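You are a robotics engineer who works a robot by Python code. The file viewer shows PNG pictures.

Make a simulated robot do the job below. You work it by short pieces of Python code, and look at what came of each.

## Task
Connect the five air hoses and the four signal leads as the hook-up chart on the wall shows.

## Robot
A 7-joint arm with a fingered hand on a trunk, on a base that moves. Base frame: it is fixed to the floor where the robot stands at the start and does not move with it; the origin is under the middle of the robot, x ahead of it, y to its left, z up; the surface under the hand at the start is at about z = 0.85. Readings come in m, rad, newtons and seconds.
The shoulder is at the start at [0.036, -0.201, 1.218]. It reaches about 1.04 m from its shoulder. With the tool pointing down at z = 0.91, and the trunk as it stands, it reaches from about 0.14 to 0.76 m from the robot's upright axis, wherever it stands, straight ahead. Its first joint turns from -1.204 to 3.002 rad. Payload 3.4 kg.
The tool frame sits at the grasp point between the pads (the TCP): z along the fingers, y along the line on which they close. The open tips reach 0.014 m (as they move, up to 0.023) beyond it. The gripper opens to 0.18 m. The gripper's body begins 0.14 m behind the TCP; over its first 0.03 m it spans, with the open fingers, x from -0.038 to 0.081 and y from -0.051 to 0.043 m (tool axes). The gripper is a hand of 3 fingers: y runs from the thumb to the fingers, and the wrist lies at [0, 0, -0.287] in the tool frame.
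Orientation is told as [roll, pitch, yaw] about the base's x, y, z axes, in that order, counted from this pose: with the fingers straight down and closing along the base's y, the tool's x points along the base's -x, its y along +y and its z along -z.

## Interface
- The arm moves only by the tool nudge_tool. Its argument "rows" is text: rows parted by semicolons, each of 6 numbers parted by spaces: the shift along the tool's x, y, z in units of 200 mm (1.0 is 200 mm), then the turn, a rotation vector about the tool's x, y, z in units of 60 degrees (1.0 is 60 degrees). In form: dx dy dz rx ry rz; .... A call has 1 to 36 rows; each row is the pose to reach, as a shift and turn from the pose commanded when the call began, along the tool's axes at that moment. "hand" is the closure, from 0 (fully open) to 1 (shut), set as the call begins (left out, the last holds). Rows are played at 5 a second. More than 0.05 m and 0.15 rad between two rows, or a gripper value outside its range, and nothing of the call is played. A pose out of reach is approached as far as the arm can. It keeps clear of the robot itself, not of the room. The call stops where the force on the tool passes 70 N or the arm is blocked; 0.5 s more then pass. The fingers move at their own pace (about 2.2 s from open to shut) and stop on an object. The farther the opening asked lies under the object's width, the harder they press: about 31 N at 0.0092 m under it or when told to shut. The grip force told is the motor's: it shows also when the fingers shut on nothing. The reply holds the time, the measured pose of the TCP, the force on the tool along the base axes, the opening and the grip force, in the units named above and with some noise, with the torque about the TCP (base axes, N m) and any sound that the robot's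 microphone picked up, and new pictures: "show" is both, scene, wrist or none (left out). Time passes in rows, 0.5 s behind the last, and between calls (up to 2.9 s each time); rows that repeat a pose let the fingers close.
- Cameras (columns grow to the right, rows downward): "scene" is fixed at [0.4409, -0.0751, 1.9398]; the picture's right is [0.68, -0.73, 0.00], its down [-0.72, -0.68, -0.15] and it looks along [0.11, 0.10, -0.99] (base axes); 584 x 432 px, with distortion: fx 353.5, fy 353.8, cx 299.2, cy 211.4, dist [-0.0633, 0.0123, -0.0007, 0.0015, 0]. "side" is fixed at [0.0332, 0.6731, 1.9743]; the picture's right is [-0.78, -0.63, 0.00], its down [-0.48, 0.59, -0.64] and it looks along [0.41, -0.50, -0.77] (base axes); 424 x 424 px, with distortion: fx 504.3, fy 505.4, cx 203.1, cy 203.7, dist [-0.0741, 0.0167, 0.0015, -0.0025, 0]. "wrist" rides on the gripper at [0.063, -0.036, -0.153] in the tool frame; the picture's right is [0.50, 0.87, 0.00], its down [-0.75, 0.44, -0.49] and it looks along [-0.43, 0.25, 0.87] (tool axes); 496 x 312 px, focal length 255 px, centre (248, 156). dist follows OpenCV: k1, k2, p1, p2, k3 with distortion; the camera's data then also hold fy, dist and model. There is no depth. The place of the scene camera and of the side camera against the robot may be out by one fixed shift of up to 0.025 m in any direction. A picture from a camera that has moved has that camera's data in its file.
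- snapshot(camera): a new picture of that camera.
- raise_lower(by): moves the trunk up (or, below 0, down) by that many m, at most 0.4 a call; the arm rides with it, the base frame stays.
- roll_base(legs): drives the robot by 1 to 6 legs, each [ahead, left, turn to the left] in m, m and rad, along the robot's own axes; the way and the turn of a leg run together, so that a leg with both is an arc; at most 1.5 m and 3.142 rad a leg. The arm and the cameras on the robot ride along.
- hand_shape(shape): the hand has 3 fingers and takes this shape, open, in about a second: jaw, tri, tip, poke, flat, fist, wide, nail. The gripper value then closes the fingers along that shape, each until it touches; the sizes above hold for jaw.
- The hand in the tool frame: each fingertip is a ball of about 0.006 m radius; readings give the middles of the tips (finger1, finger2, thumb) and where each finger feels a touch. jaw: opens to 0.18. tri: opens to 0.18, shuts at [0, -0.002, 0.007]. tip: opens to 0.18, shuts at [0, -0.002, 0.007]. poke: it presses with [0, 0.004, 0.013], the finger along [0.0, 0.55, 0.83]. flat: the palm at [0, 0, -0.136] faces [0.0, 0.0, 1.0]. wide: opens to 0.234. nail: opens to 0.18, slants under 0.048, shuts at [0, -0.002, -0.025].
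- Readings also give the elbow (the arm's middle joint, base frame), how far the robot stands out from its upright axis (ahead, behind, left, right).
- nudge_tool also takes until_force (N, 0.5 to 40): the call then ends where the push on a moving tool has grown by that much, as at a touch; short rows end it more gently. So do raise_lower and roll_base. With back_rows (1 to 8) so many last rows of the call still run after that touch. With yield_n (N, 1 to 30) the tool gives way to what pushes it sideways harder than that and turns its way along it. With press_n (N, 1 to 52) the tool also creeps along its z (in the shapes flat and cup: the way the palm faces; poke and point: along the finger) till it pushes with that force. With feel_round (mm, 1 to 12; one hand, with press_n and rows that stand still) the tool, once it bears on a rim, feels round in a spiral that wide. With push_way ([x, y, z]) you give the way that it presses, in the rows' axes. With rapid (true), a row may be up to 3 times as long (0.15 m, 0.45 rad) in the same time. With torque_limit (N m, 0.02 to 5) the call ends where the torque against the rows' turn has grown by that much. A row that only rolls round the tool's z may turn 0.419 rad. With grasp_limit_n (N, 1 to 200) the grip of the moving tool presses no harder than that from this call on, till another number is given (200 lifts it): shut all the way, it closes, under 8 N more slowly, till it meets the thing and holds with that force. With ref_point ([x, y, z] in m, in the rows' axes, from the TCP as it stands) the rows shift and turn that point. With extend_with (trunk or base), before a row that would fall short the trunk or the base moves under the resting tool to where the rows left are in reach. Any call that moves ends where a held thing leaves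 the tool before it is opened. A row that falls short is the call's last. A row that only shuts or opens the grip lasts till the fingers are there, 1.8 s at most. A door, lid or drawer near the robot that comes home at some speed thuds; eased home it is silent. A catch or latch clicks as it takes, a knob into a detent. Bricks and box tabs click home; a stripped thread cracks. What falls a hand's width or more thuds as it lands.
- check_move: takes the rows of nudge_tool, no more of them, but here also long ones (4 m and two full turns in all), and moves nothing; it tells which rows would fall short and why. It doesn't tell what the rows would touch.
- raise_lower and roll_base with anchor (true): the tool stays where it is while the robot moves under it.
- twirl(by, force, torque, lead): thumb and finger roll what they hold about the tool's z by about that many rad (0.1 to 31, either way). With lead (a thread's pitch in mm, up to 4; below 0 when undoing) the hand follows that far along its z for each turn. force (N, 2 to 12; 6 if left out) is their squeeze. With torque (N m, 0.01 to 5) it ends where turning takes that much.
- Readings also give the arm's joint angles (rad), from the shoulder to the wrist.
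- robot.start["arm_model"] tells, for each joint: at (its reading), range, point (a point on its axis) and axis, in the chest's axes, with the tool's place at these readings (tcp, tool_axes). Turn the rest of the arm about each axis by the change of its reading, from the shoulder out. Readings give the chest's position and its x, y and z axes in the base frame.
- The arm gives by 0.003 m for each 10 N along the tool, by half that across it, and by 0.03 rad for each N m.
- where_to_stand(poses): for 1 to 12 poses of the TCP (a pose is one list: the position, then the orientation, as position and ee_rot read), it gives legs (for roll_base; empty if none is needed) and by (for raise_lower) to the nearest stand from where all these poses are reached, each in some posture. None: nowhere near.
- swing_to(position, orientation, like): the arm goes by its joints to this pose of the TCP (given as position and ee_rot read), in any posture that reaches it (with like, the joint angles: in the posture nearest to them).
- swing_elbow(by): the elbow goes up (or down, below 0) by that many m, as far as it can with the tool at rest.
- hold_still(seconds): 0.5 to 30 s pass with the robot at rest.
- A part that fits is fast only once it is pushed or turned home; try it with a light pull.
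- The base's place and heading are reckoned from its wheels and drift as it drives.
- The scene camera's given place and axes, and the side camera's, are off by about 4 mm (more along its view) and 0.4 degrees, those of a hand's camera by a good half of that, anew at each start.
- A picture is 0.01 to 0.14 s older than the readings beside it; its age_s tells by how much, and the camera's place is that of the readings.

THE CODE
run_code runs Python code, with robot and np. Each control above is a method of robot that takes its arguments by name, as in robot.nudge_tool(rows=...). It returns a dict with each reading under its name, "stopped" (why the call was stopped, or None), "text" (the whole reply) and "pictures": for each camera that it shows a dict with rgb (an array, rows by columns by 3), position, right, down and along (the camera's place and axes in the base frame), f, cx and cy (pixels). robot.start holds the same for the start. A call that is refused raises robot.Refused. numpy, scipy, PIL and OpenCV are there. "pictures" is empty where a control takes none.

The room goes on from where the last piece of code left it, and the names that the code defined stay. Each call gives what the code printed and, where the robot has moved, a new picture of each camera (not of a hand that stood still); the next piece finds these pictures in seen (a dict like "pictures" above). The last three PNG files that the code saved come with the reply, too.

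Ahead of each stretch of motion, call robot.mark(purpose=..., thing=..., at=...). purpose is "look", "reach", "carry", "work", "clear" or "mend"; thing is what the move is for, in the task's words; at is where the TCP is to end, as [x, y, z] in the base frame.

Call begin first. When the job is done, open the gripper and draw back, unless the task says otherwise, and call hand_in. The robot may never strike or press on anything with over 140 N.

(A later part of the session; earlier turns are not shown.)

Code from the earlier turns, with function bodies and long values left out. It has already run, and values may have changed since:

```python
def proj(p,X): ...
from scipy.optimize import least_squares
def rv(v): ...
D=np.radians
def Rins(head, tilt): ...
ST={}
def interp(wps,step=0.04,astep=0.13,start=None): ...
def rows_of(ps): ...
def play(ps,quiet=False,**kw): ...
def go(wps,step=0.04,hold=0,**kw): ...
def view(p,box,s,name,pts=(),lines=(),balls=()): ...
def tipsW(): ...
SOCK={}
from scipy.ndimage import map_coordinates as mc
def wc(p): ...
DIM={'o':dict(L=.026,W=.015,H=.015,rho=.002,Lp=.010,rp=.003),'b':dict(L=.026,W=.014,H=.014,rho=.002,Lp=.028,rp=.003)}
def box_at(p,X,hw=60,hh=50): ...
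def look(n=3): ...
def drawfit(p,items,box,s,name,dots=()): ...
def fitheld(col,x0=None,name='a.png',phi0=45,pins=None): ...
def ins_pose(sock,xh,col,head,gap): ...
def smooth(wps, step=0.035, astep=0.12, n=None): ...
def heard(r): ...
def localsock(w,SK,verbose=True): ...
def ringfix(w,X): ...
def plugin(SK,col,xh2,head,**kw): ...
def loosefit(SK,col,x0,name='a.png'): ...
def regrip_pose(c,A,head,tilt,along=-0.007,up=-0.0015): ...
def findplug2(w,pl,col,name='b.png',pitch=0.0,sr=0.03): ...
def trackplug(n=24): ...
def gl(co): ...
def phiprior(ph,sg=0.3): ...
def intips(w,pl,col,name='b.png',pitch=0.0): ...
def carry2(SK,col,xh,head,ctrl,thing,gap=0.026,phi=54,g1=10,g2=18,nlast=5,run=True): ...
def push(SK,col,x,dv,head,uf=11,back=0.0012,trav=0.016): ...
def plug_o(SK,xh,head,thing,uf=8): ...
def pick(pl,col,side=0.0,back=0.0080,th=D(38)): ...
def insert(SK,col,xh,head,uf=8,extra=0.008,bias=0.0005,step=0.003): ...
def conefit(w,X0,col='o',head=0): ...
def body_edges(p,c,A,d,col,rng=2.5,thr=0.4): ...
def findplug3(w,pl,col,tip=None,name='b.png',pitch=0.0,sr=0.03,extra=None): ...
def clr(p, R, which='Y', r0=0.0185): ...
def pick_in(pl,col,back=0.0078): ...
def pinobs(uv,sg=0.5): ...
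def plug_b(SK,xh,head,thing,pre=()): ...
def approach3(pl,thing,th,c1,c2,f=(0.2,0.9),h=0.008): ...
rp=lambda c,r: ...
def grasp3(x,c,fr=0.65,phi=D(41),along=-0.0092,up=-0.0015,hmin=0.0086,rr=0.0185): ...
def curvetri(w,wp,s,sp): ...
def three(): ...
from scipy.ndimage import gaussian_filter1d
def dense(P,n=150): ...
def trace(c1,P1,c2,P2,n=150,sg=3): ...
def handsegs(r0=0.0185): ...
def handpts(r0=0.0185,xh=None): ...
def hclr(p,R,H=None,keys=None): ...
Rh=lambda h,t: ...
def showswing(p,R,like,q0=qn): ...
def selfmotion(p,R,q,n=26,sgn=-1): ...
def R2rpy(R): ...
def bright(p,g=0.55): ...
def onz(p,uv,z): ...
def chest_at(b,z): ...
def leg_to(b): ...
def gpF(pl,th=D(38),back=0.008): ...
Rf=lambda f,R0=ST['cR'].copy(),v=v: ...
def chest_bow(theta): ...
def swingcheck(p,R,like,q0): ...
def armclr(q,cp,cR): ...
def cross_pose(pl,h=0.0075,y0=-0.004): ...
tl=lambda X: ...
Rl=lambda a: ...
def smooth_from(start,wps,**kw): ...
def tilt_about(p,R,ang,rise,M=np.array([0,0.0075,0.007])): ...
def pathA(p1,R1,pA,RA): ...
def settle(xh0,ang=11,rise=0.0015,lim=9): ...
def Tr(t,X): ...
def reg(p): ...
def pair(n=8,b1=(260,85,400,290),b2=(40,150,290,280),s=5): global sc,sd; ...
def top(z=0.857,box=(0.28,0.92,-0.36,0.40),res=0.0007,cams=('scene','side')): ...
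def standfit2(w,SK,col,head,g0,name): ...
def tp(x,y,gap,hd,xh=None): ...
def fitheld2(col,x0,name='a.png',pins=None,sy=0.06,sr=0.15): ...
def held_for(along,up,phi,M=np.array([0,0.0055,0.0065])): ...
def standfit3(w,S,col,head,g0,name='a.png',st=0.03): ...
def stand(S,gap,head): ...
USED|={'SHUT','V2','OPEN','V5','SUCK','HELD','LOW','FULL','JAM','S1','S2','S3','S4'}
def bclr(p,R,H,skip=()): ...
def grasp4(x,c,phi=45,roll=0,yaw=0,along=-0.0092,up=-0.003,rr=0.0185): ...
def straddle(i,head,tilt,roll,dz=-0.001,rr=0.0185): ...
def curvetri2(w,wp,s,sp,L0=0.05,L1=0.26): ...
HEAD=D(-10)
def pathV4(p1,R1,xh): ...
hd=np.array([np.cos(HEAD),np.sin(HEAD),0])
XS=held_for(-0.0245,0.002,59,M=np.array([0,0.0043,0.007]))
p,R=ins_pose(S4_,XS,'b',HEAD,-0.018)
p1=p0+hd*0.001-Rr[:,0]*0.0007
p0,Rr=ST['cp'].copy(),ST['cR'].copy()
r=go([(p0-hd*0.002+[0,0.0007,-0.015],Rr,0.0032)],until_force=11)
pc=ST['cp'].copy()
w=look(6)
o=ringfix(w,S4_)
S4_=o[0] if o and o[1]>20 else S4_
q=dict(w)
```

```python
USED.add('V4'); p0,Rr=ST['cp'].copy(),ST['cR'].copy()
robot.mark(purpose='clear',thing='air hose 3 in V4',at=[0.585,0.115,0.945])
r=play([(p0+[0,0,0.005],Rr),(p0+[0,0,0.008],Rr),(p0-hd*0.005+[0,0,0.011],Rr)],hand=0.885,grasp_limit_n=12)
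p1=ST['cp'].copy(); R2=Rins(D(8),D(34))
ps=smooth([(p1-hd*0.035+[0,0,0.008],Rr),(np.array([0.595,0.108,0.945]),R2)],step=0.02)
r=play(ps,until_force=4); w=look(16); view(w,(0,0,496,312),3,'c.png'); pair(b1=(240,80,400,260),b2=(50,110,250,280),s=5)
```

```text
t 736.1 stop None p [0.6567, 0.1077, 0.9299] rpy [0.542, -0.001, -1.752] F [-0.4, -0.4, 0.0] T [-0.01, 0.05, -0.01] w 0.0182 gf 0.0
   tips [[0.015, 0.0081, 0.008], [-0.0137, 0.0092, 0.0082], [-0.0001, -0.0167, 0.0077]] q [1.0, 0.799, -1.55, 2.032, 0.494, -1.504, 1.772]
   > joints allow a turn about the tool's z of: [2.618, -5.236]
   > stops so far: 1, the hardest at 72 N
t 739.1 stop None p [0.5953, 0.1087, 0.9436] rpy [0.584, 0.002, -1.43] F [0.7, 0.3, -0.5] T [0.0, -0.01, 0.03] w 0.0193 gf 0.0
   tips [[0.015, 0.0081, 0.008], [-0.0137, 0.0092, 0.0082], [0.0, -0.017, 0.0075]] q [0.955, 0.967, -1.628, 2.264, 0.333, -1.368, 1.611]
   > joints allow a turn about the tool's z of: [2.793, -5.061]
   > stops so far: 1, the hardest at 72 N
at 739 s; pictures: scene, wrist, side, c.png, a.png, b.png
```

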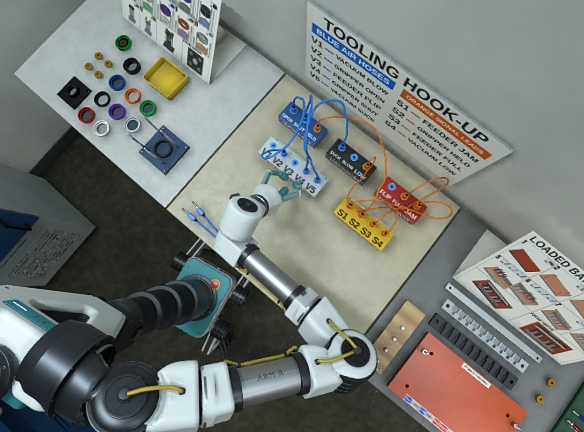

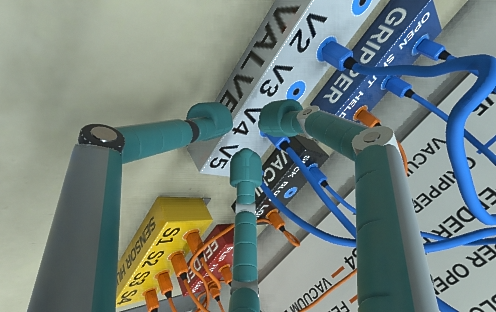

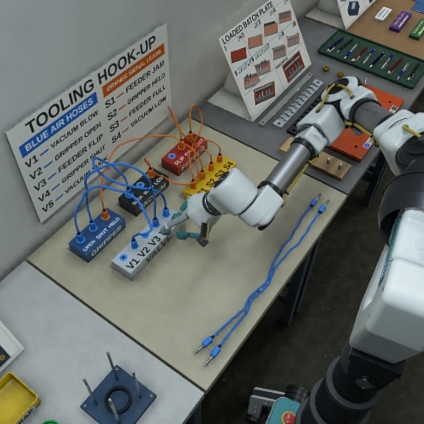

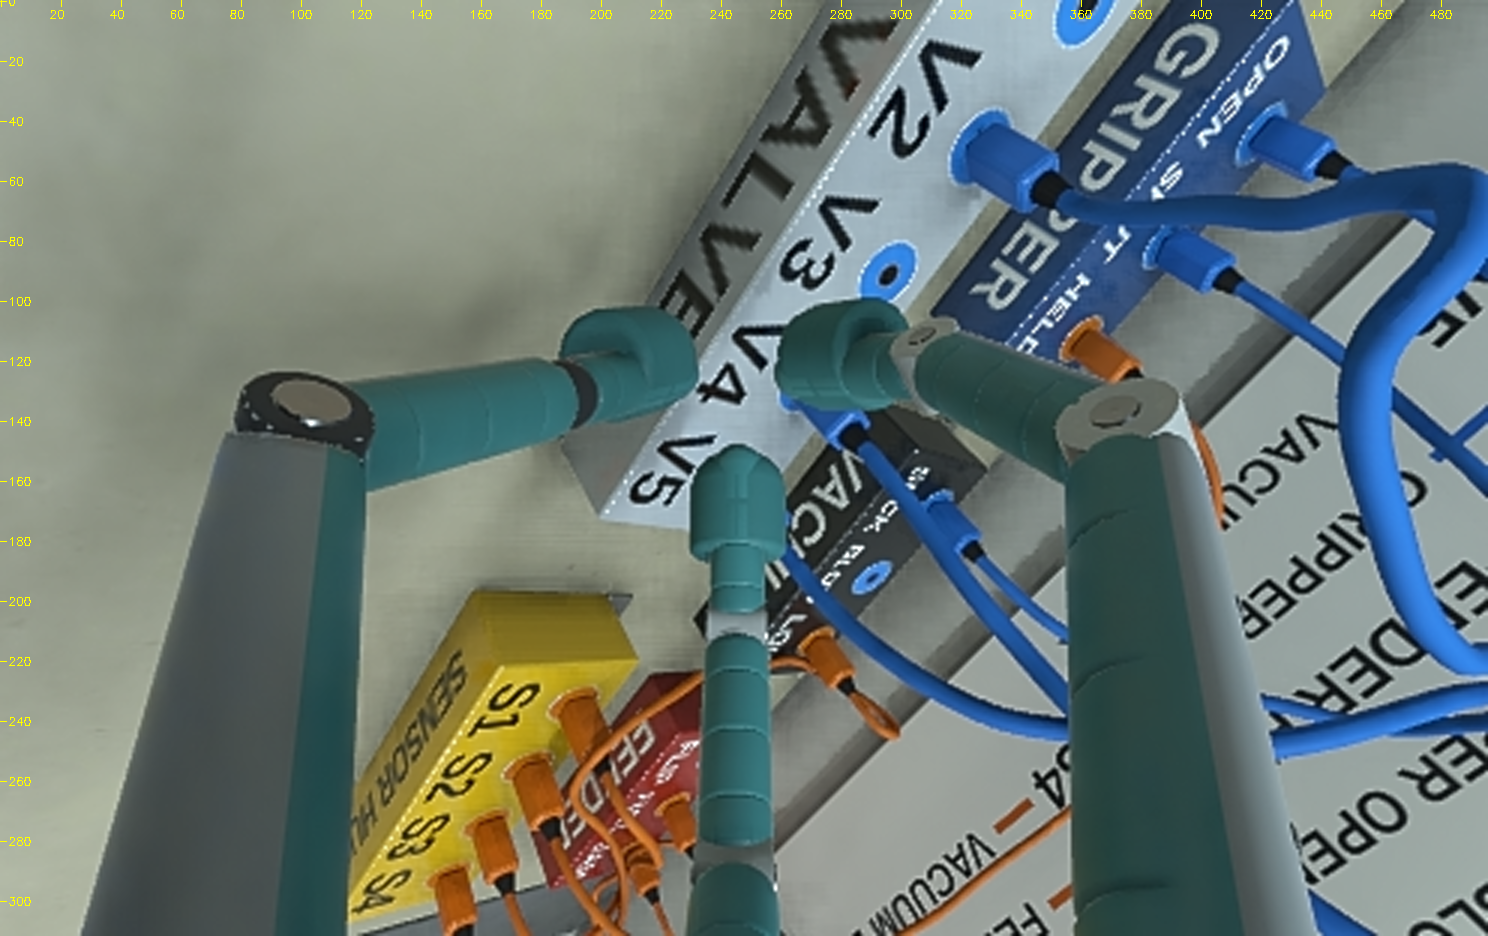

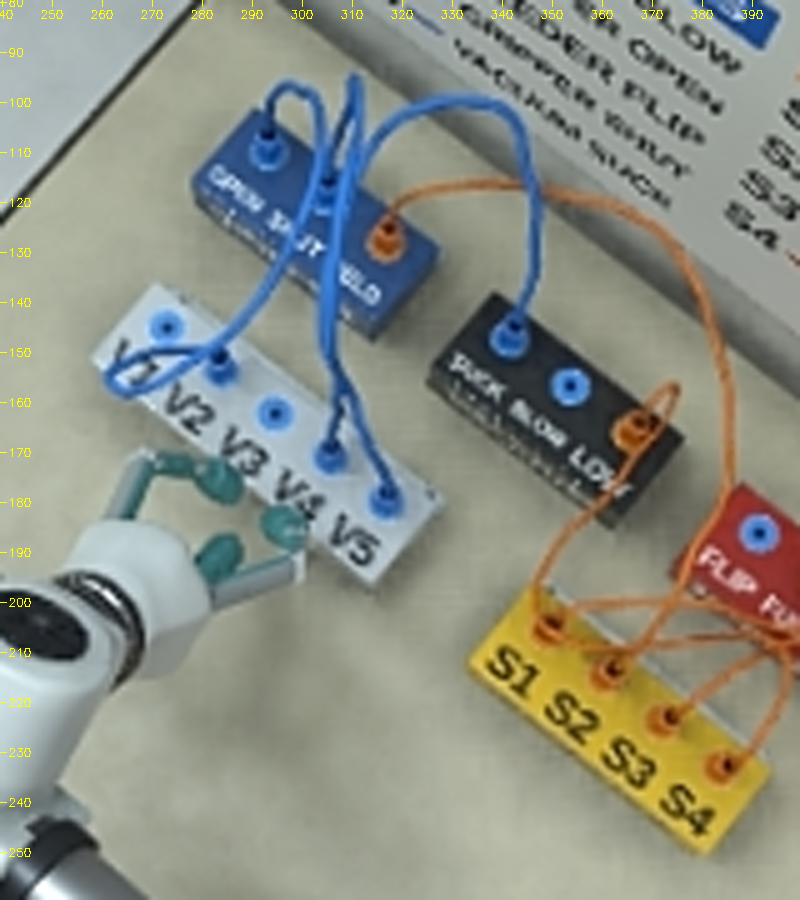

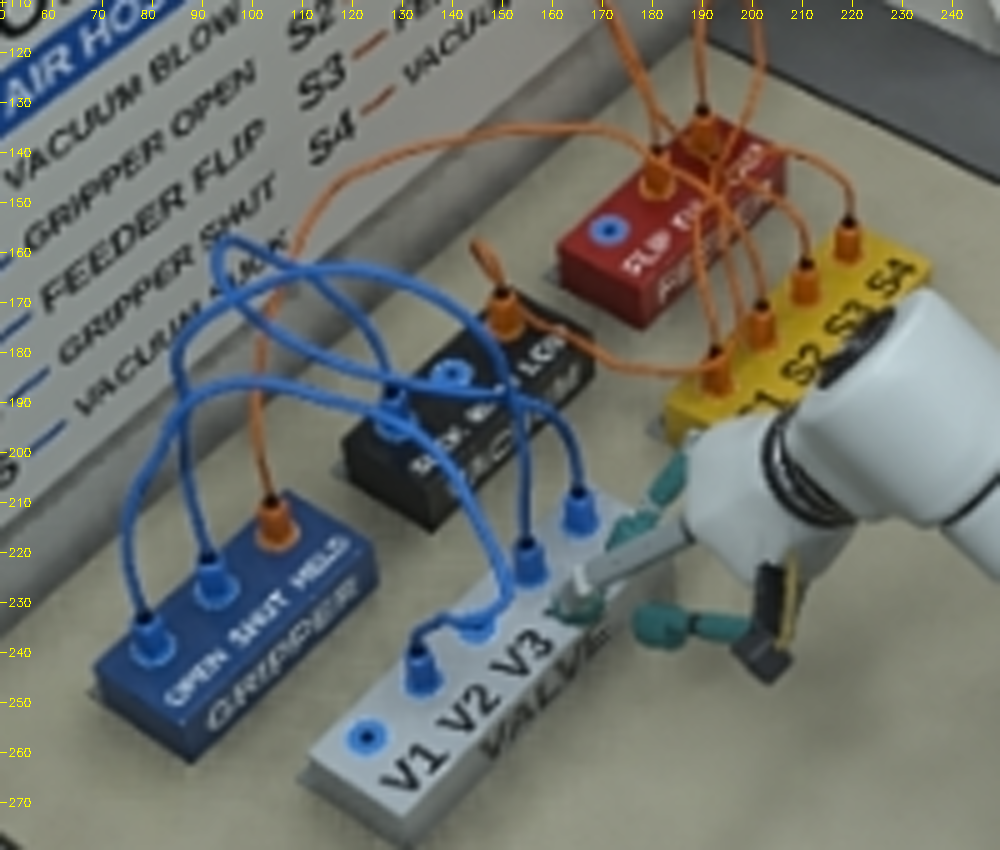

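```python
w=look(40)
res={}
for SK,hd_,nm in (('V2',-25,'a.png'),('SHUT',46,'b.png'),('OPEN',3,'c.png')):
    S=SOCK[SK].copy()
    for it in range(2):
        o=ringfix(w,S)
        if o: S=o[0]
    print(SK,((S-SOCK[SK])*1e3).round(2),o and o[1])
    for st in (0.001,0.01):
        xs,c,A=standfit3(w,S,'b',D(hd_),0.0,st=st,name=None)
    xs,c,A=standfit3(w,S,'b',D(hd_),0.0,st=0.001,name=None)
    q=dict(w); q['rgb']=np.clip(w['rgb'].astype(float)*1.3,0,255).astype(np.uint8); drawfit(q,[stand(S,0.0,xs[1])+(DIM['b'],)],box_at(w,c,30,24),16,nm)
```

```text
V2 [-0.2   0.25  0.  ] None
gap mm 0.5 head/tilt [-21.1  -0.   -0. ] rms 1.34 tips [[-38.5, 86.7, 33.4], [-38.9, 111.3, 18.6], [-25.1, 110.1, 44.7]]
gap mm 0.6 head/tilt [-21.4  -0.2  -0.2] rms 1.44 tips [[-38.4, 87.0, 32.7], [-38.7, 111.5, 17.7], [-25.0, 110.5, 43.9]]
gap mm 0.5 head/tilt [-21.1  -0.   -0. ] rms 1.34 tips [[-38.5, 86.7, 33.4], [-38.9, 111.3, 18.6], [-25.1, 110.1, 44.7]]
SHUT [0.38 0.37 0.  ] 34
gap mm 0.9 head/tilt [55.2  0.1  0. ] rms 0.74 tips [[-38.0, -100.3, 190.5], [-38.5, -80.1, 210.9], [-24.6, -105.7, 215.9]]
gap mm 0.9 head/tilt [53.9  0.4  0.1] rms 0.72 tips [[-38.3, -96.2, 192.5], [-38.9, -75.5, 212.4], [-24.9, -101.0, 218.1]]
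gap mm 0.9 head/tilt [55.2  0.1  0. ] rms 0.74 tips [[-38.0, -100.3, 190.5], [-38.5, -80.1, 210.9], [-24.6, -105.7, 215.9]]
OPEN [0.17 0.39 0.  ] 48
gap mm 0.1 head/tilt [ 3.8 -0.1 -0. ] rms 0.55 tips [[-38.5, 134.5, 196.8], [-38.8, 163.0, 193.7], [-25.0, 150.9, 216.8]]
gap mm 0.1 head/tilt [ 3.8 -0.5 -0. ] rms 0.39 tips [[-37.6, 134.7, 196.9], [-37.8, 163.2, 193.8], [-24.0, 151.0, 217.0]]
gap mm 0.1 head/tilt [ 3.8 -0.1 -0. ] rms 0.55 tips [[-38.5, 134.5, 196.8], [-38.8, 163.0, 193.7], [-25.0, 150.9, 216.8]]
at 739 s; pictures: a.png, b.png, c.png
```

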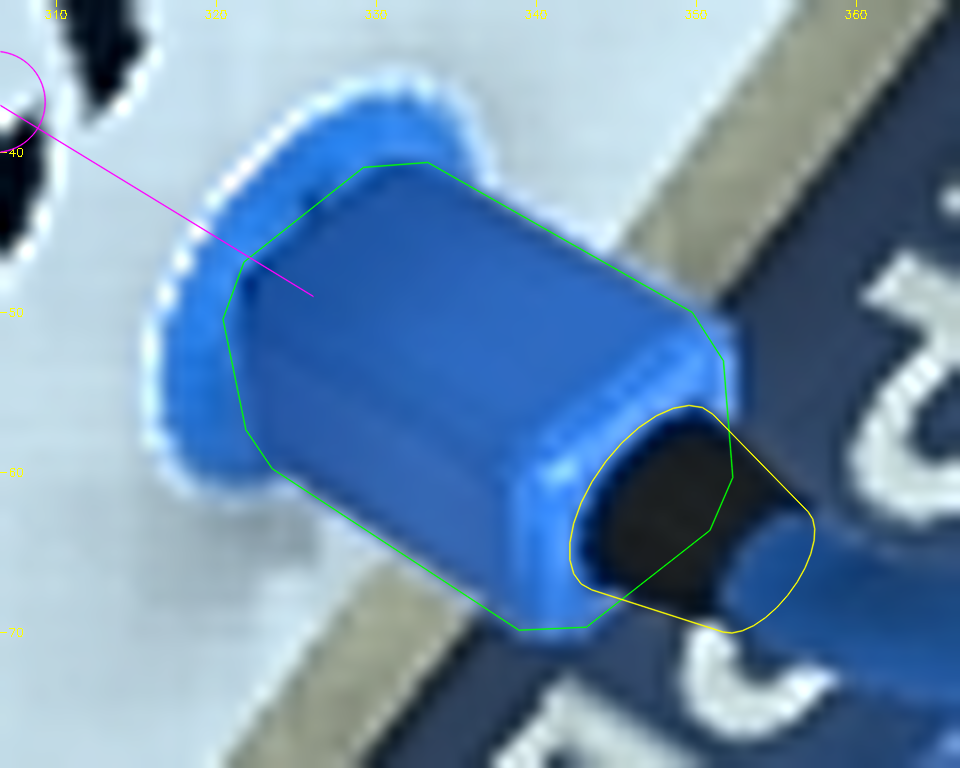

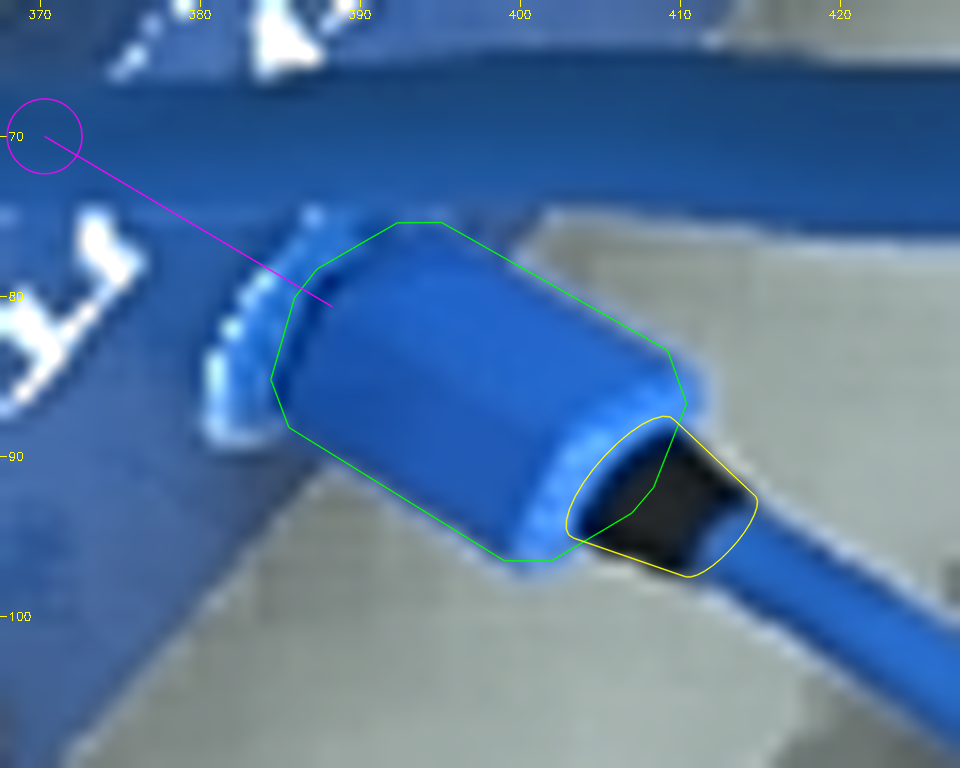

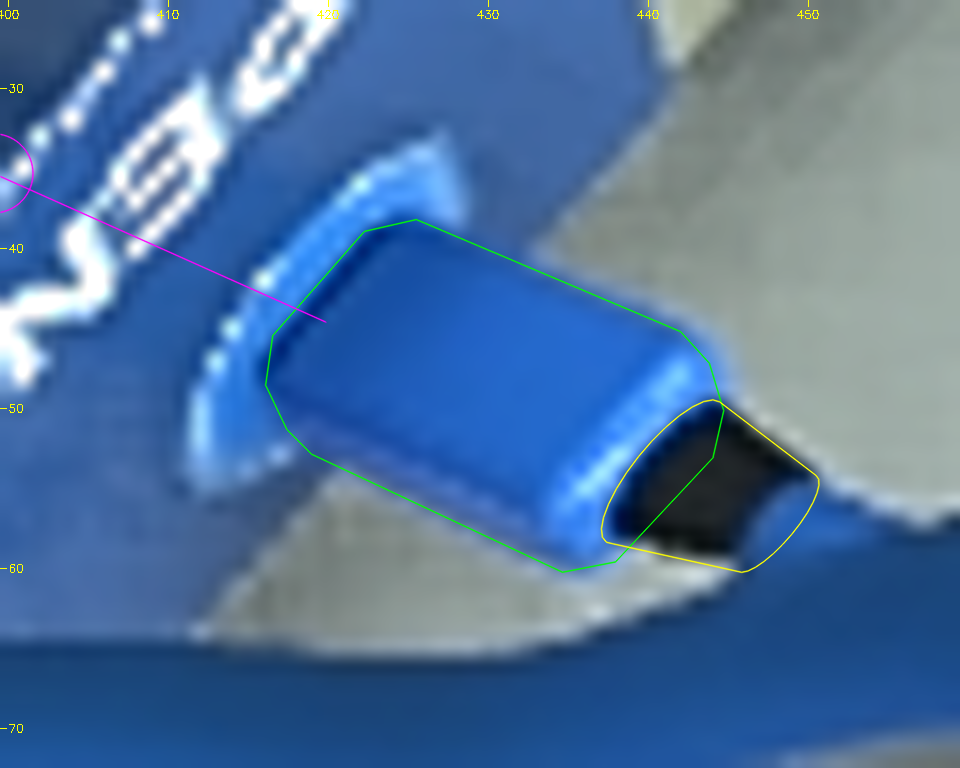

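```python
HV=D(-18); SV=SOCK['V2']+[0.0006,0.0014,0]; Hq=handpts(0.0165)
XH=held_for(-0.020,-0.0015,57); pV,RV=ins_pose(SV,XH,'b',HV,-0.030)
way=[(np.array([0.555,0.13,0.944]),Rins(D(0),D(34))),(np.array([0.555,0.225,0.936]),Rins(D(-10),D(33))),(pV+[-0.045,0.010,0.004],RV),(pV,RV)]
ps=smooth(way,step=0.025); print([(hclr(p,R,H=Hq)['h1']) for p,R in ps]); print([bclr(p,R,Hq) for p,R in ps[-3:]])
t=robot.check_move(rows=rows_of(ps))['text']; print(t[:30])
robot.mark(purpose='reach',thing='air hose 1: plug in V2, for a pull test',at=pV.tolist())
r=play(ps+[ps[-1]],hand=0.875); w=look(8); SV=localsock(w,'V2'); o=ringfix(w,SV); print(o and ((o[0]-SOCK['V2'])*1e3,o[1]))
xs,c,A=standfit3(w,o[0] if o and o[1]>25 else SV,'b',D(-22),0.0005,st=0.003)
```

```text
[(27, 'f1p'), (25, 'f1p'), (25, 'f1p'), (29, 'f1m'), (34, 'f1m'), (27, 'f2p'), (11, 'f2p'), (0, 'f2p'), (-3, 'f2p')]
[{'V': (12, 'thb')}, {'V': (9, 'thb'), 'V2': (2, 'f2d')}, {'V': (8, 'thb'), 'V2': (0, 'f2d')}]
every row is in reach
fingerti
t 741.5 stop None p [0.6591, 0.1969, 0.9232] rpy [0.576, -0.004, -1.877] F [0.9, 1.0, -0.8] T [0.02, 0.0, 0.01] w 0.0205 gf 0.0
   tips [[0.015, 0.0081, 0.008], [-0.0151, 0.0091, 0.0084], [0.0, -0.017, 0.0075]] q [0.99, 0.513, -1.531, 1.834, 0.469, -1.667, 1.904]
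   > joints allow a turn about the tool's z of: [2.269, -5.411]
   > stops so far: 1, the hardest at 72 N
  ring V1 [1.8 1.3 0.1] 11.49 30
None
gap mm 0.3 head/tilt [-20.9   1.1  -0.1] rms 1.06 tips [[-18.8, -17.4, -1.9], [-19.7, 12.6, -4.7], [-5.8, -0.9, 18.4]]
at 742 s; pictures: scene, wrist, side, a.png
```

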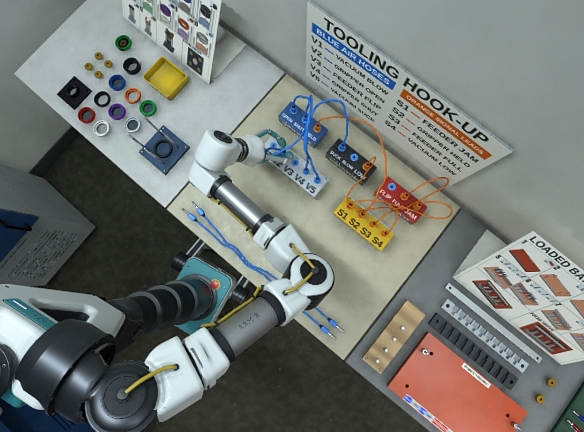

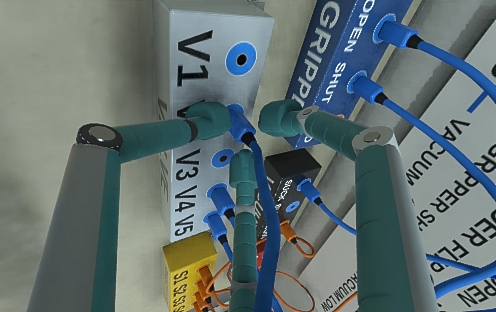

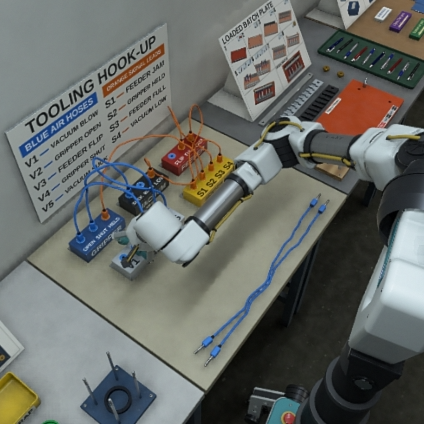

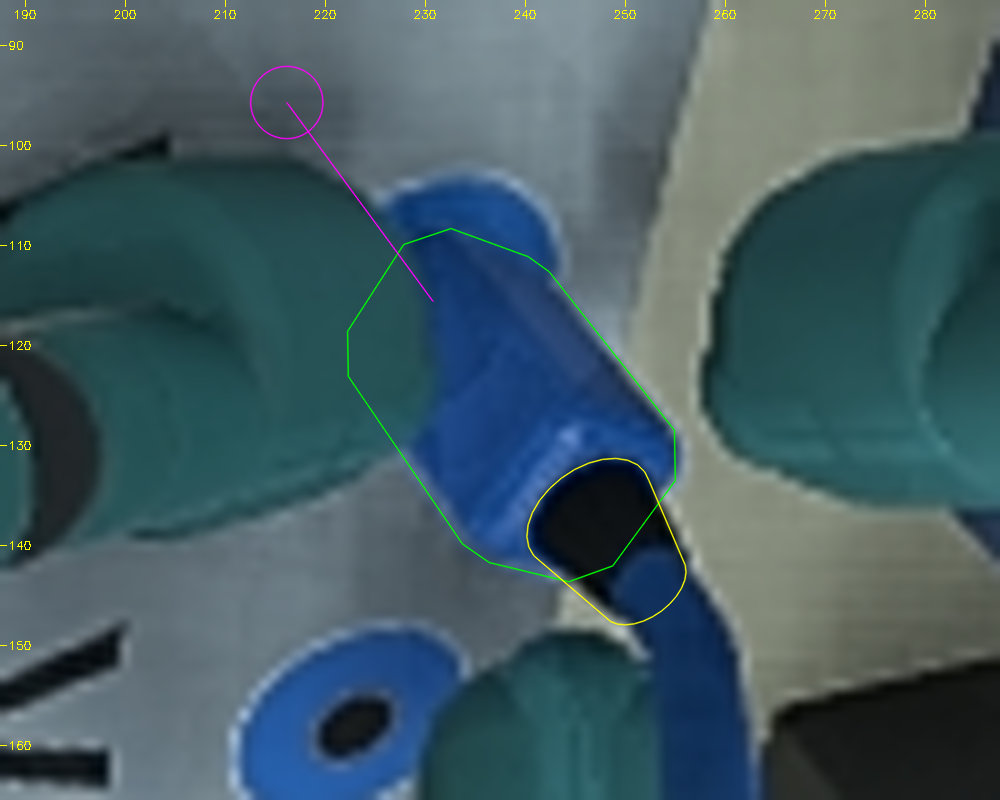

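```python
c2,A2=c.copy(),A.copy(); w=look(24)
def gapof(w,SK,hd_,off=np.zeros(3)):
    S=SOCK[SK]+off
    for it in range(2):
        o=ringfix(w,S)
        if o: S=o[0]
    print(SK,((S-SOCK[SK])*1e3).round(2),o and o[1],end='  '); return standfit3(w,S,'b',D(hd_),0.0,st=0.001,name=None)
for SK,hd_ in (('SHUT',48),('OPEN',4),('SUCK',0),('V4',-13)): gapof(w,SK,hd_,np.array([0.001,0.001,0]))
p0,Rr=ST['cp'].copy(),ST['cR'].copy(); hd=np.array([np.cos(HV),np.sin(HV),0]); t1=p0+A2[:,1]*0.0022+hd*0.0008-[0,0,0.0105]
robot.mark(purpose='work',thing='air hose 1: light pull on the plug in V2',at=t1.tolist())
r=play([(p0+(t1-p0)*[1,1,0.4],Rr),(t1,Rr)],hand=0.89)
r=play([(t1,Rr)]*3,hand=1.0,grasp_limit_n=16)
F=np.array(r['force']); e=np.clip(np.r_[F[:2],0]*0.0005,-0.003,0.003)
r=go([(t1+e+[0,0,0.0115+F[2]*0.0007],Rr,0.003)],hold=2); print(heard(r)); pc=ST['cp'].copy()
w=look(8); SV=localsock(w,'V2'); xs,c,A=standfit3(w,SV,'b',D(-21),0.001,st=0.003)
```

```text
SHUT [2.54 1.21 0.  ] 80  gap mm 1.3 head/tilt [45.5  0.3 -0. ] rms 0.84 tips [[-18.1, -75.6, 95.5], [-18.6, -61.1, 121.9], [-5.0, -87.8, 118.7]]
OPEN [2.32 1.51 0.  ] 85  gap mm 0.3 head/tilt [ 5.3 -0.   0. ] rms 0.54 tips [[-19.0, 52.1, 122.7], [-19.3, 80.2, 133.5], [-5.8, 57.7, 148.2]]
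SUCK [ 3.36 -0.88  0.  ] 48  gap mm 0.3 head/tilt [12.4 -0.   0. ] rms 1.43 tips [[-19.3, -158.7, 100.8], [-19.7, -132.1, 115.0], [-6.1, -156.3, 126.8]]
V4 [1.59 0.83 0.  ] 24  gap mm -4.2 head/tilt [-24.8   0.   -0. ] rms 2.04 tips [[-23.7, -94.4, 41.6], [-24.1, -64.7, 36.8], [-10.5, -76.8, 60.9]]
t 742.4 stop None p [0.6584, 0.1933, 0.9132] rpy [0.576, -0.004, -1.877] F [-0.6, 0.2, 0.6] T [-0.01, -0.03, 0.0] w 0.0189 gf 0.0
   tips [[0.0138, 0.0082, 0.0083], [-0.0123, 0.008, 0.0066], [0.0, -0.017, 0.0075]] q [0.977, 0.517, -1.538, 1.822, 0.456, -1.648, 1.908]
   > joints allow a turn about the tool's z of: [2.269, -5.411]
   > stops so far: 1, the hardest at 72 N
t 743.9 stop None p [0.658, 0.1946, 0.912] rpy [0.572, -0.005, -1.877] F [-2.4, 1.4, -0.2] T [0.04, 0.03, 0.02] w 0.0108 gf 16.3
   tips [[0.0114, 0.0062, 0.0072], [-0.01, 0.0016, 0.0072], [0.0, -0.0087, 0.0056]] q [0.976, 0.517, -1.538, 1.822, 0.457, -1.646, 1.906]
   > mean force: [-1.36, 0.76, 0.4]
   > touch: [[0.0086, 0.0054, 0.0065], [-0.0068, 0.0035, 0.0064], [-0.0011, -0.0063, 0.0084]]
   > joints allow a turn about the tool's z of: [2.269, -5.411]
   > stops so far: 1, the hardest at 72 N
t 745.5 stop None p [0.657, 0.1947, 0.9224] rpy [0.572, -0.004, -1.877] F [-0.7, -0.2, -9.2] T [0.04, 0.11, 0.02] w 0.009 gf 16.0
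   tips [[0.0113, 0.0035, 0.0074], [-0.0105, 0.0009, 0.007], [0.0003, -0.0067, 0.0062]] q [0.983, 0.52, -1.522, 1.847, 0.468, -1.674, 1.902]
   > mean force: [-0.74, 0.08, -9.4]
   > touch: [[0.0078, 0.0043, 0.0067], [-0.0061, 0.0004, 0.0069], [-0.0013, -0.0046, 0.008]]
   > joints allow a turn about the tool's z of: [2.269, -5.411]
   > stops so far: 1, the hardest at 72 N
[]
gap mm -2.7 head/tilt [-19.2  -0.1   0.1] rms 1.31 tips [[-22.3, -11.5, 0.4], [-21.2, 10.4, 2.1], [-17.8, -0.2, 9.3]]
at 746 s; pictures: scene, wrist, side, a.png
```

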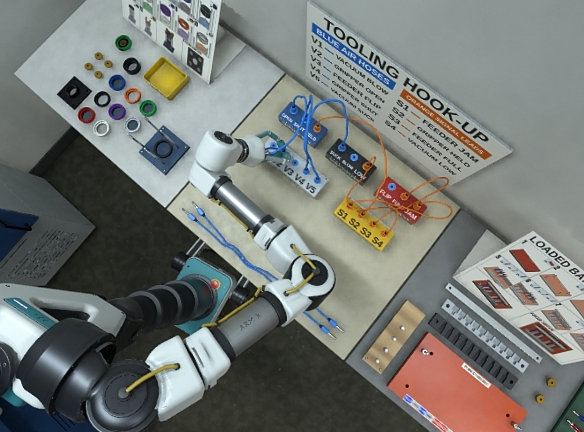

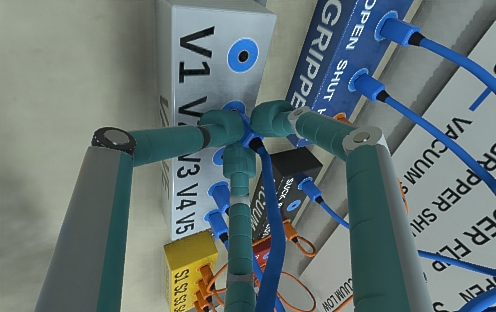

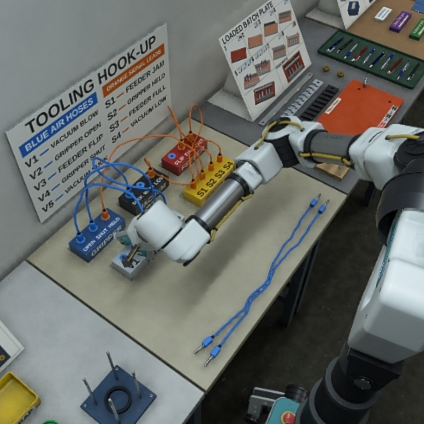

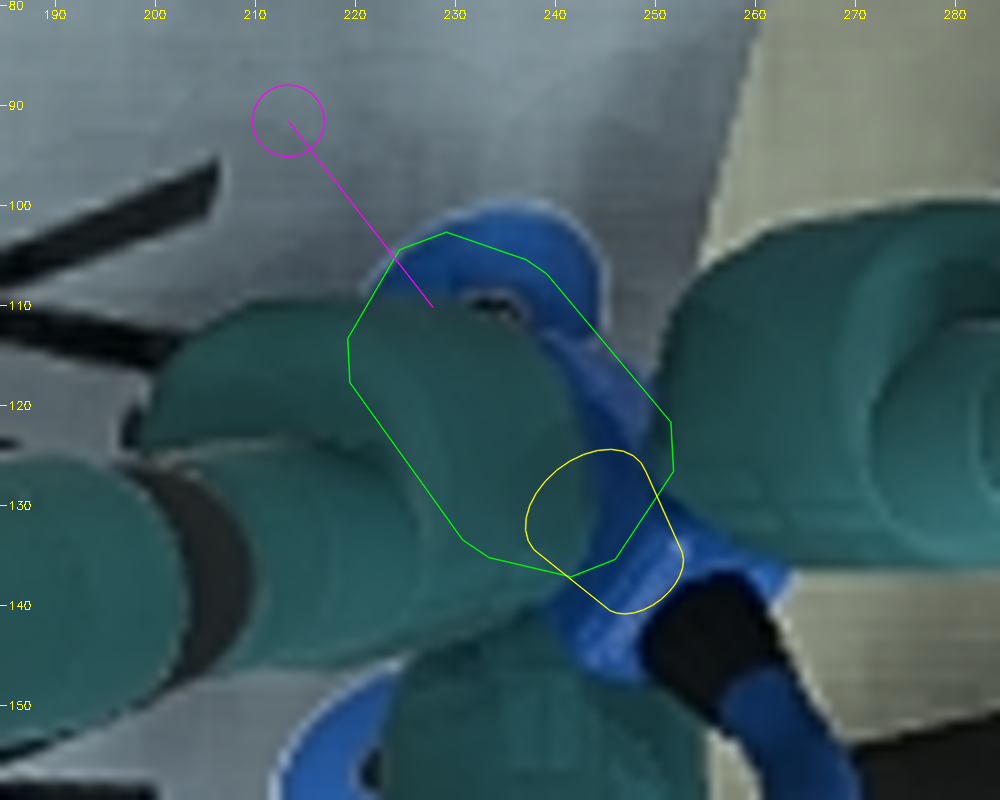

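```python
robot.mark(purpose='mend',thing='air hose 1: push plug home in V2 until it snaps',at=(ST['p']-[0,0,0.01]).tolist())
p0,Rr=ST['cp'].copy(),ST['cR'].copy()
r=go([(p0-hd*0.0005-[0,0,0.008],Rr,0.008),(p0-hd*0.002-[0,0,0.017],Rr,0.0045)],grasp_limit_n=17); print(heard(r))
F=np.array(r['force']); e=np.clip(np.r_[F[:2],0]*0.0006,-0.003,0.003); p1=ST['cp'].copy()
r=go([(p1+e-[0,0,0.003],Rr,0.004),(p1+e-hd*0.001-[0,0,0.0095],Rr,0.0035)],until_force=8); print(heard(r)); pc=ST['cp'].copy()
w=look(8); x=fitheld('b',held_for(-0.006,0.001,57)); SV=localsock(w,'V2'); print('rear-S',((ST['p']+ST['R']@x[:3]-SV)*1e3).round(1))
```

```text
t 747.0 stop None p [0.6538, 0.1969, 0.9151] rpy [0.581, 0.003, -1.878] F [-4.5, -0.4, 10.3] T [-0.03, -0.03, -0.08] w 0.0092 gf 16.7
   tips [[0.0103, 0.0072, 0.0075], [-0.0097, 0.0003, 0.006], [0.0001, -0.0012, 0.0036]] q [0.967, 0.511, -1.529, 1.826, 0.442, -1.656, 1.908]
   > touch: [[0.0063, 0.006, 0.0064], [-0.006, 0.0012, 0.0073], [-0.0023, 0.0003, 0.0081]]
   > joints allow a turn about the tool's z of: [2.269, -5.411]
   > stops so far: 1, the hardest at 72 N
[]
t 748.4 stop None p [0.6529, 0.198, 0.9058] rpy [0.583, 0.002, -1.879] F [-4.2, 1.1, 8.7] T [-0.08, -0.04, -0.04] w 0.0081 gf 17.3
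   tips [[0.0107, 0.0084, 0.0078], [-0.0092, -0.0023, 0.006], [0.0001, 0.0009, 0.0027]] q [0.963, 0.51, -1.546, 1.817, 0.435, -1.642, 1.923]
   > touch: [[0.0075, 0.007, 0.0063], [-0.0078, 0.0006, 0.0109], [-0.0025, 0.0013, 0.0068]]
   > joints allow a turn about the tool's z of: [2.269, -5.585]
   > stops so far: 1, the hardest at 72 N
[]
held: phi 42.5 yaw -11.3 roll -0.7 sd [1.4 0.7 1.1] tips in plug frame mm [[-1.2, -10.3, 0.8], [1.4, 10.5, 9.6], [-1.2, 0.4, 9.8]] n 54 48 rms 2.27
  ring V1 [0.6 1.8 0.3] 11.46 44
rear-S [ 0.6 -1.2 24.2]
at 748 s; pictures: scene, wrist, side, a.png
```

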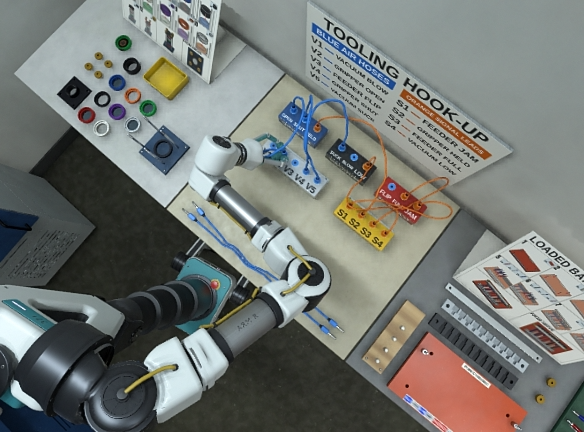

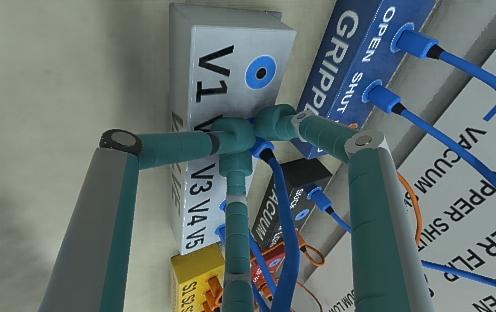

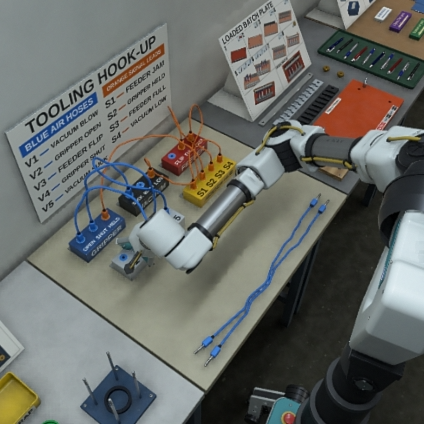

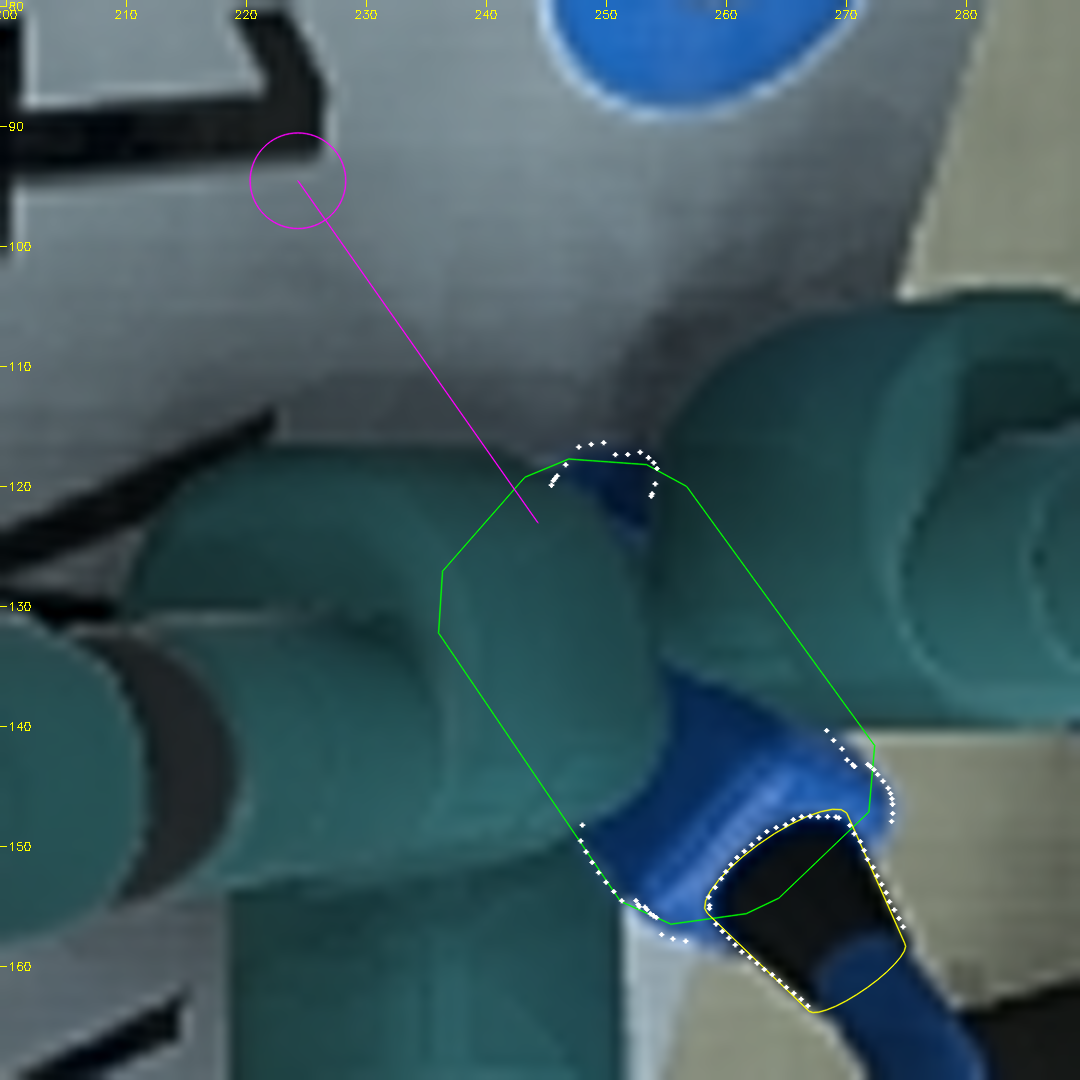

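```python
def cmd_from_force():
    F=np.array(ST['r']['force']); ST['cp']=ST['p']-F*np.array([0.0004,0.0004,0.0006]); ST['cR']=ST['R'].copy()
def to_shoulders(SK,S,head,gap,phi=59,hand=0.875,ph=None):
    cmd_from_force(); pc=ST['cp'].copy(); Rr=ST['cR'].copy(); up=np.array([0,0,max(0,ST['r']['force'][2])*0.0006])
    XS=held_for(-0.0245,0.001,phi,M=np.array([0,0.0043,0.007])); p,R=ins_pose(S,XS,'b',head,gap-0.030)
    r=play([(pc+up*0.7,Rr),(pc+up+[0,0,0.003],Rr)]+interp([(p,R)],0.008,0.06,start=(pc+up+[0,0,0.003],Rr))+[(p,R)],hand=hand,grasp_limit_n=10)
    w=look(10); S=localsock(w,SK); o=ringfix(w,S); print(o and ((o[0]-S)*1e3,o[1])); S=o[0] if o and o[1]>25 else S
    xs,c,A=standfit3(w,S,'b',head if ph is None else ph,gap,st=0.003); M=np.mean(tipsW()[:2],0)-c; hd=np.array([np.cos(head),np.sin(head),0])
    print('tips mid: above rear %.1f  ahead %.1f  left %.1f'%((M[2]-0.013)*1e3,M@hd*1e3,M@ST['R'][:,0]*1e3)); return S,xs,c,A,M
HV=D(-8)
SV,xs,c,A,M=to_shoulders('V2',SV,HV,0.002,ph=D(-30))
```

```text
t 750.0 stop None p [0.6558, 0.1914, 0.9271] rpy [0.533, 0.001, -1.706] F [0.5, -0.3, 0.0] T [-0.01, 0.01, -0.02] w 0.0227 gf 0.1
   tips [[0.0153, 0.0084, 0.007], [-0.0142, 0.0092, 0.0068], [0.0001, -0.0176, 0.0063]] q [1.0, 0.602, -1.522, 1.915, 0.501, -1.56, 1.749]
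   > joints allow a turn about the tool's z of: [2.443, -5.411]
   > stops so far: 1, the hardest at 72 N
None
gap mm 1.2 head/tilt [-21.   -2.3   2.8] rms 2.46 tips [[-25.2, -13.8, 1.2], [-24.4, 14.7, -6.3], [-10.9, 5.5, 19.3]]
tips mid: above rear 11.7  ahead 3.5  left 0.2
at 750 s; pictures: scene, wrist, side, a.png
```

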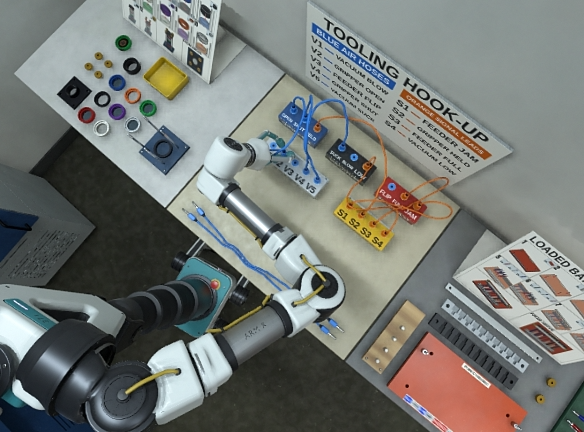

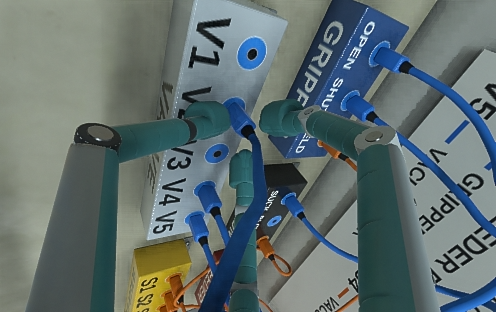

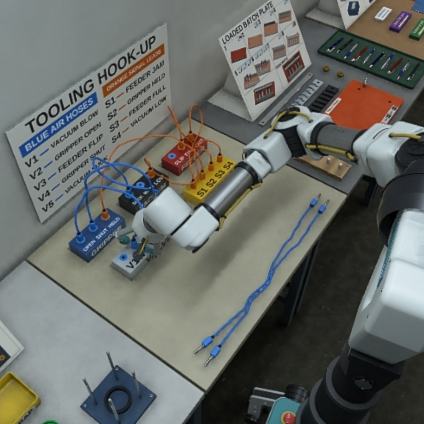

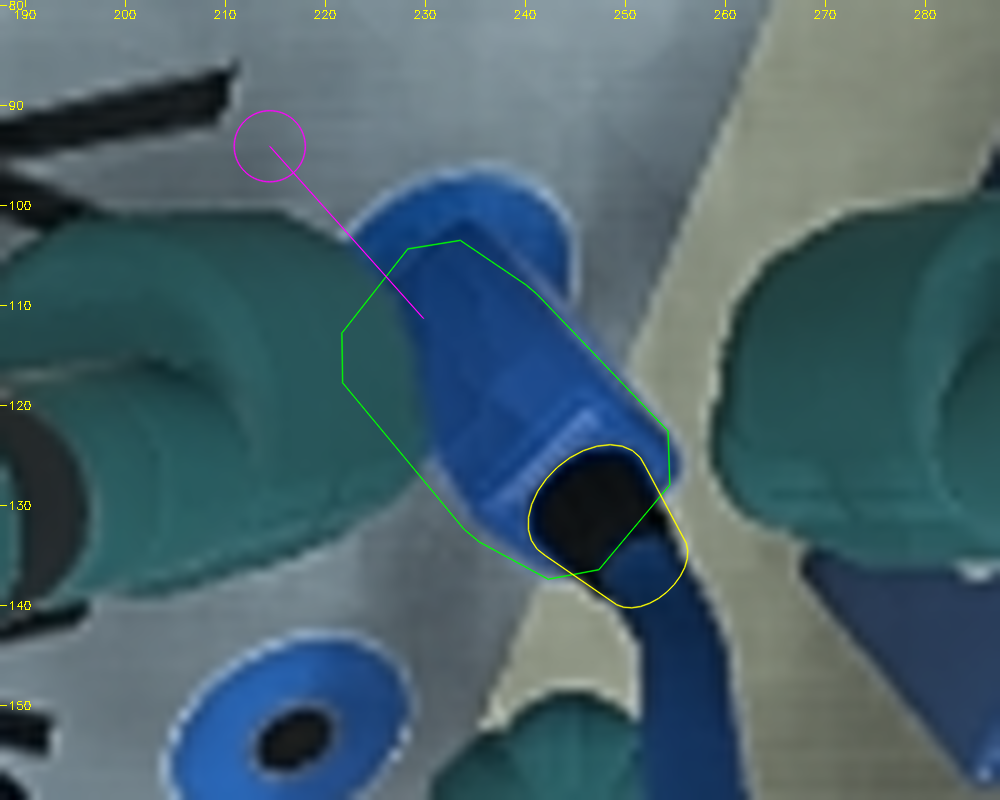

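```python
def ringblue(w,X,R0=None,search=0.004):
    im=w['rgb'].astype(float); g=im[...,0]/np.maximum(im[...,2],1); an=np.linspace(0,2*np.pi,120,endpoint=False); X=np.array(X,float); Rr_=0.0106 if R0 is None else R0
    for it,sr in enumerate((search,0.002,0.0015)):
        rs=np.arange(Rr_-sr,Rr_+sr,0.0001); U=np.stack([np.cos(an),np.sin(an),0*an],1); uv=proj(w,X+U[:,None]*rs[None,:,None])
        v=mc(im[...,0],[uv[...,1],uv[...,0]],order=3,mode='nearest'); rt=mc(g,[uv[...,1],uv[...,0]],order=1,mode='nearest'); gb=mc(im[...,1]/np.maximum(im[...,2],1),[uv[...,1],uv[...,0]],order=1,mode='nearest')
        d=np.gradient(gaussian_filter1d(v,2,axis=1),axis=1); k=d.argmax(1); i=np.arange(120); n=len(rs)
        ok=(k>4)&(k<n-5)&(rt[i,np.maximum(k-10,0)]<0.42)&(gb[i,np.maximum(k-10,0)]<0.75)&(rt[i,np.minimum(k+10,n-1)]>0.7)&(uv[i,k,0]>2)&(uv[i,k,0]<493)&(uv[i,k,1]>2)&(uv[i,k,1]<309)
        if ok.sum()<12: return None
        Y=np.array([onz(w,u,X[2]) for u in uv[i,k][ok]])
        s=least_squares(lambda c:np.r_[np.hypot(Y[:,0]-c[0],Y[:,1]-c[1])-c[2],(c[2]-Rr_)*(0.01 if R0 is None else 30)],[X[0],X[1],Rr_],loss='cauchy',f_scale=0.0002,x_scale=0.001); X[:2]=s.x[:2]
    return X,s.x[2],int((np.abs(s.fun[:-1])<0.0003).sum())
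w=look(30)
for n in ('V1','V3'): o=ringblue(w,SOCK[n]); print(n,((o[0]-SOCK[n])*1e3).round(2),o[1:])
RB=o[1]
for n,h_ in (('V2',-35),('V4',-13),('V5',0)):
    o=ringblue(w,SOCK[n],RB); print(n,o and (((o[0]-SOCK[n])*1e3).round(2),o[1:]))
    if o: xs,c,A=standfit3(w,o[0],'b',D(h_),0.0005,st=0.002,name={'V2':'a.png','V4':'b.png','V5':'c.png'}[n])
    if n=='V2': SV,c2,A2=o[0],c,A
for SK,hd_ in (('SHUT',48),('OPEN',4),('SUCK',10)): gapof(w,SK,hd_,np.array([0.001,0.001,0]))
```

```text
V1 [2.04 1.59 0.  ] (np.float64(0.010823355750516106), 120)
V3 [2.09 0.89 0.  ] (np.float64(0.010827899922719519), 89)
V2 (array([2.08, 1.28, 0.  ]), (np.float64(0.010827777472597328), 41))
gap mm 0.2 head/tilt [-26.2   1.6  -0. ] rms 1.51 tips [[-25.0, -14.8, 3.1], [-26.3, 12.9, -6.9], [-12.7, 7.2, 19.7]]
V4 (array([2.12, 0.55, 0.  ]), (np.float64(0.010826745866963316), 54))
gap mm 0.2 head/tilt [-7.   0.1 -0.1] rms 1.07 tips [[-25.2, -101.0, 15.1], [-25.8, -71.5, 14.8], [-12.6, -86.0, 38.0]]
V5 (array([2.21, 0.26, 0.  ]), (np.float64(0.010828225787597635), 24))
gap mm 0.2 head/tilt [ 8.9  0.1 -0.6] rms 0.98 tips [[-25.2, -145.4, -17.1], [-25.8, -116.9, -9.3], [-12.8, -137.2, 9.1]]
SHUT [2.44 1.79 0.  ] 76  gap mm 1.4 head/tilt [46.3  0.1 -0. ] rms 0.81 tips [[-23.9, -78.4, 98.6], [-24.6, -60.5, 122.0], [-11.3, -87.7, 124.3]]
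OPEN [2.11 1.99 0.  ] 85  gap mm 0.4 head/tilt [ 7.3 -0.1  0. ] rms 0.49 tips [[-24.8, 49.3, 128.4], [-25.3, 78.0, 135.4], [-12.1, 58.1, 154.2]]
SUCK [ 3.67 -0.26  0.  ] 54  gap mm 0.1 head/tilt [ 8. -0.  0.] rms 1.39 tips [[-25.6, -149.2, 117.1], [-26.1, -120.6, 124.5], [-12.9, -140.7, 143.1]]
at 750 s; pictures: a.png, b.png, c.png
```

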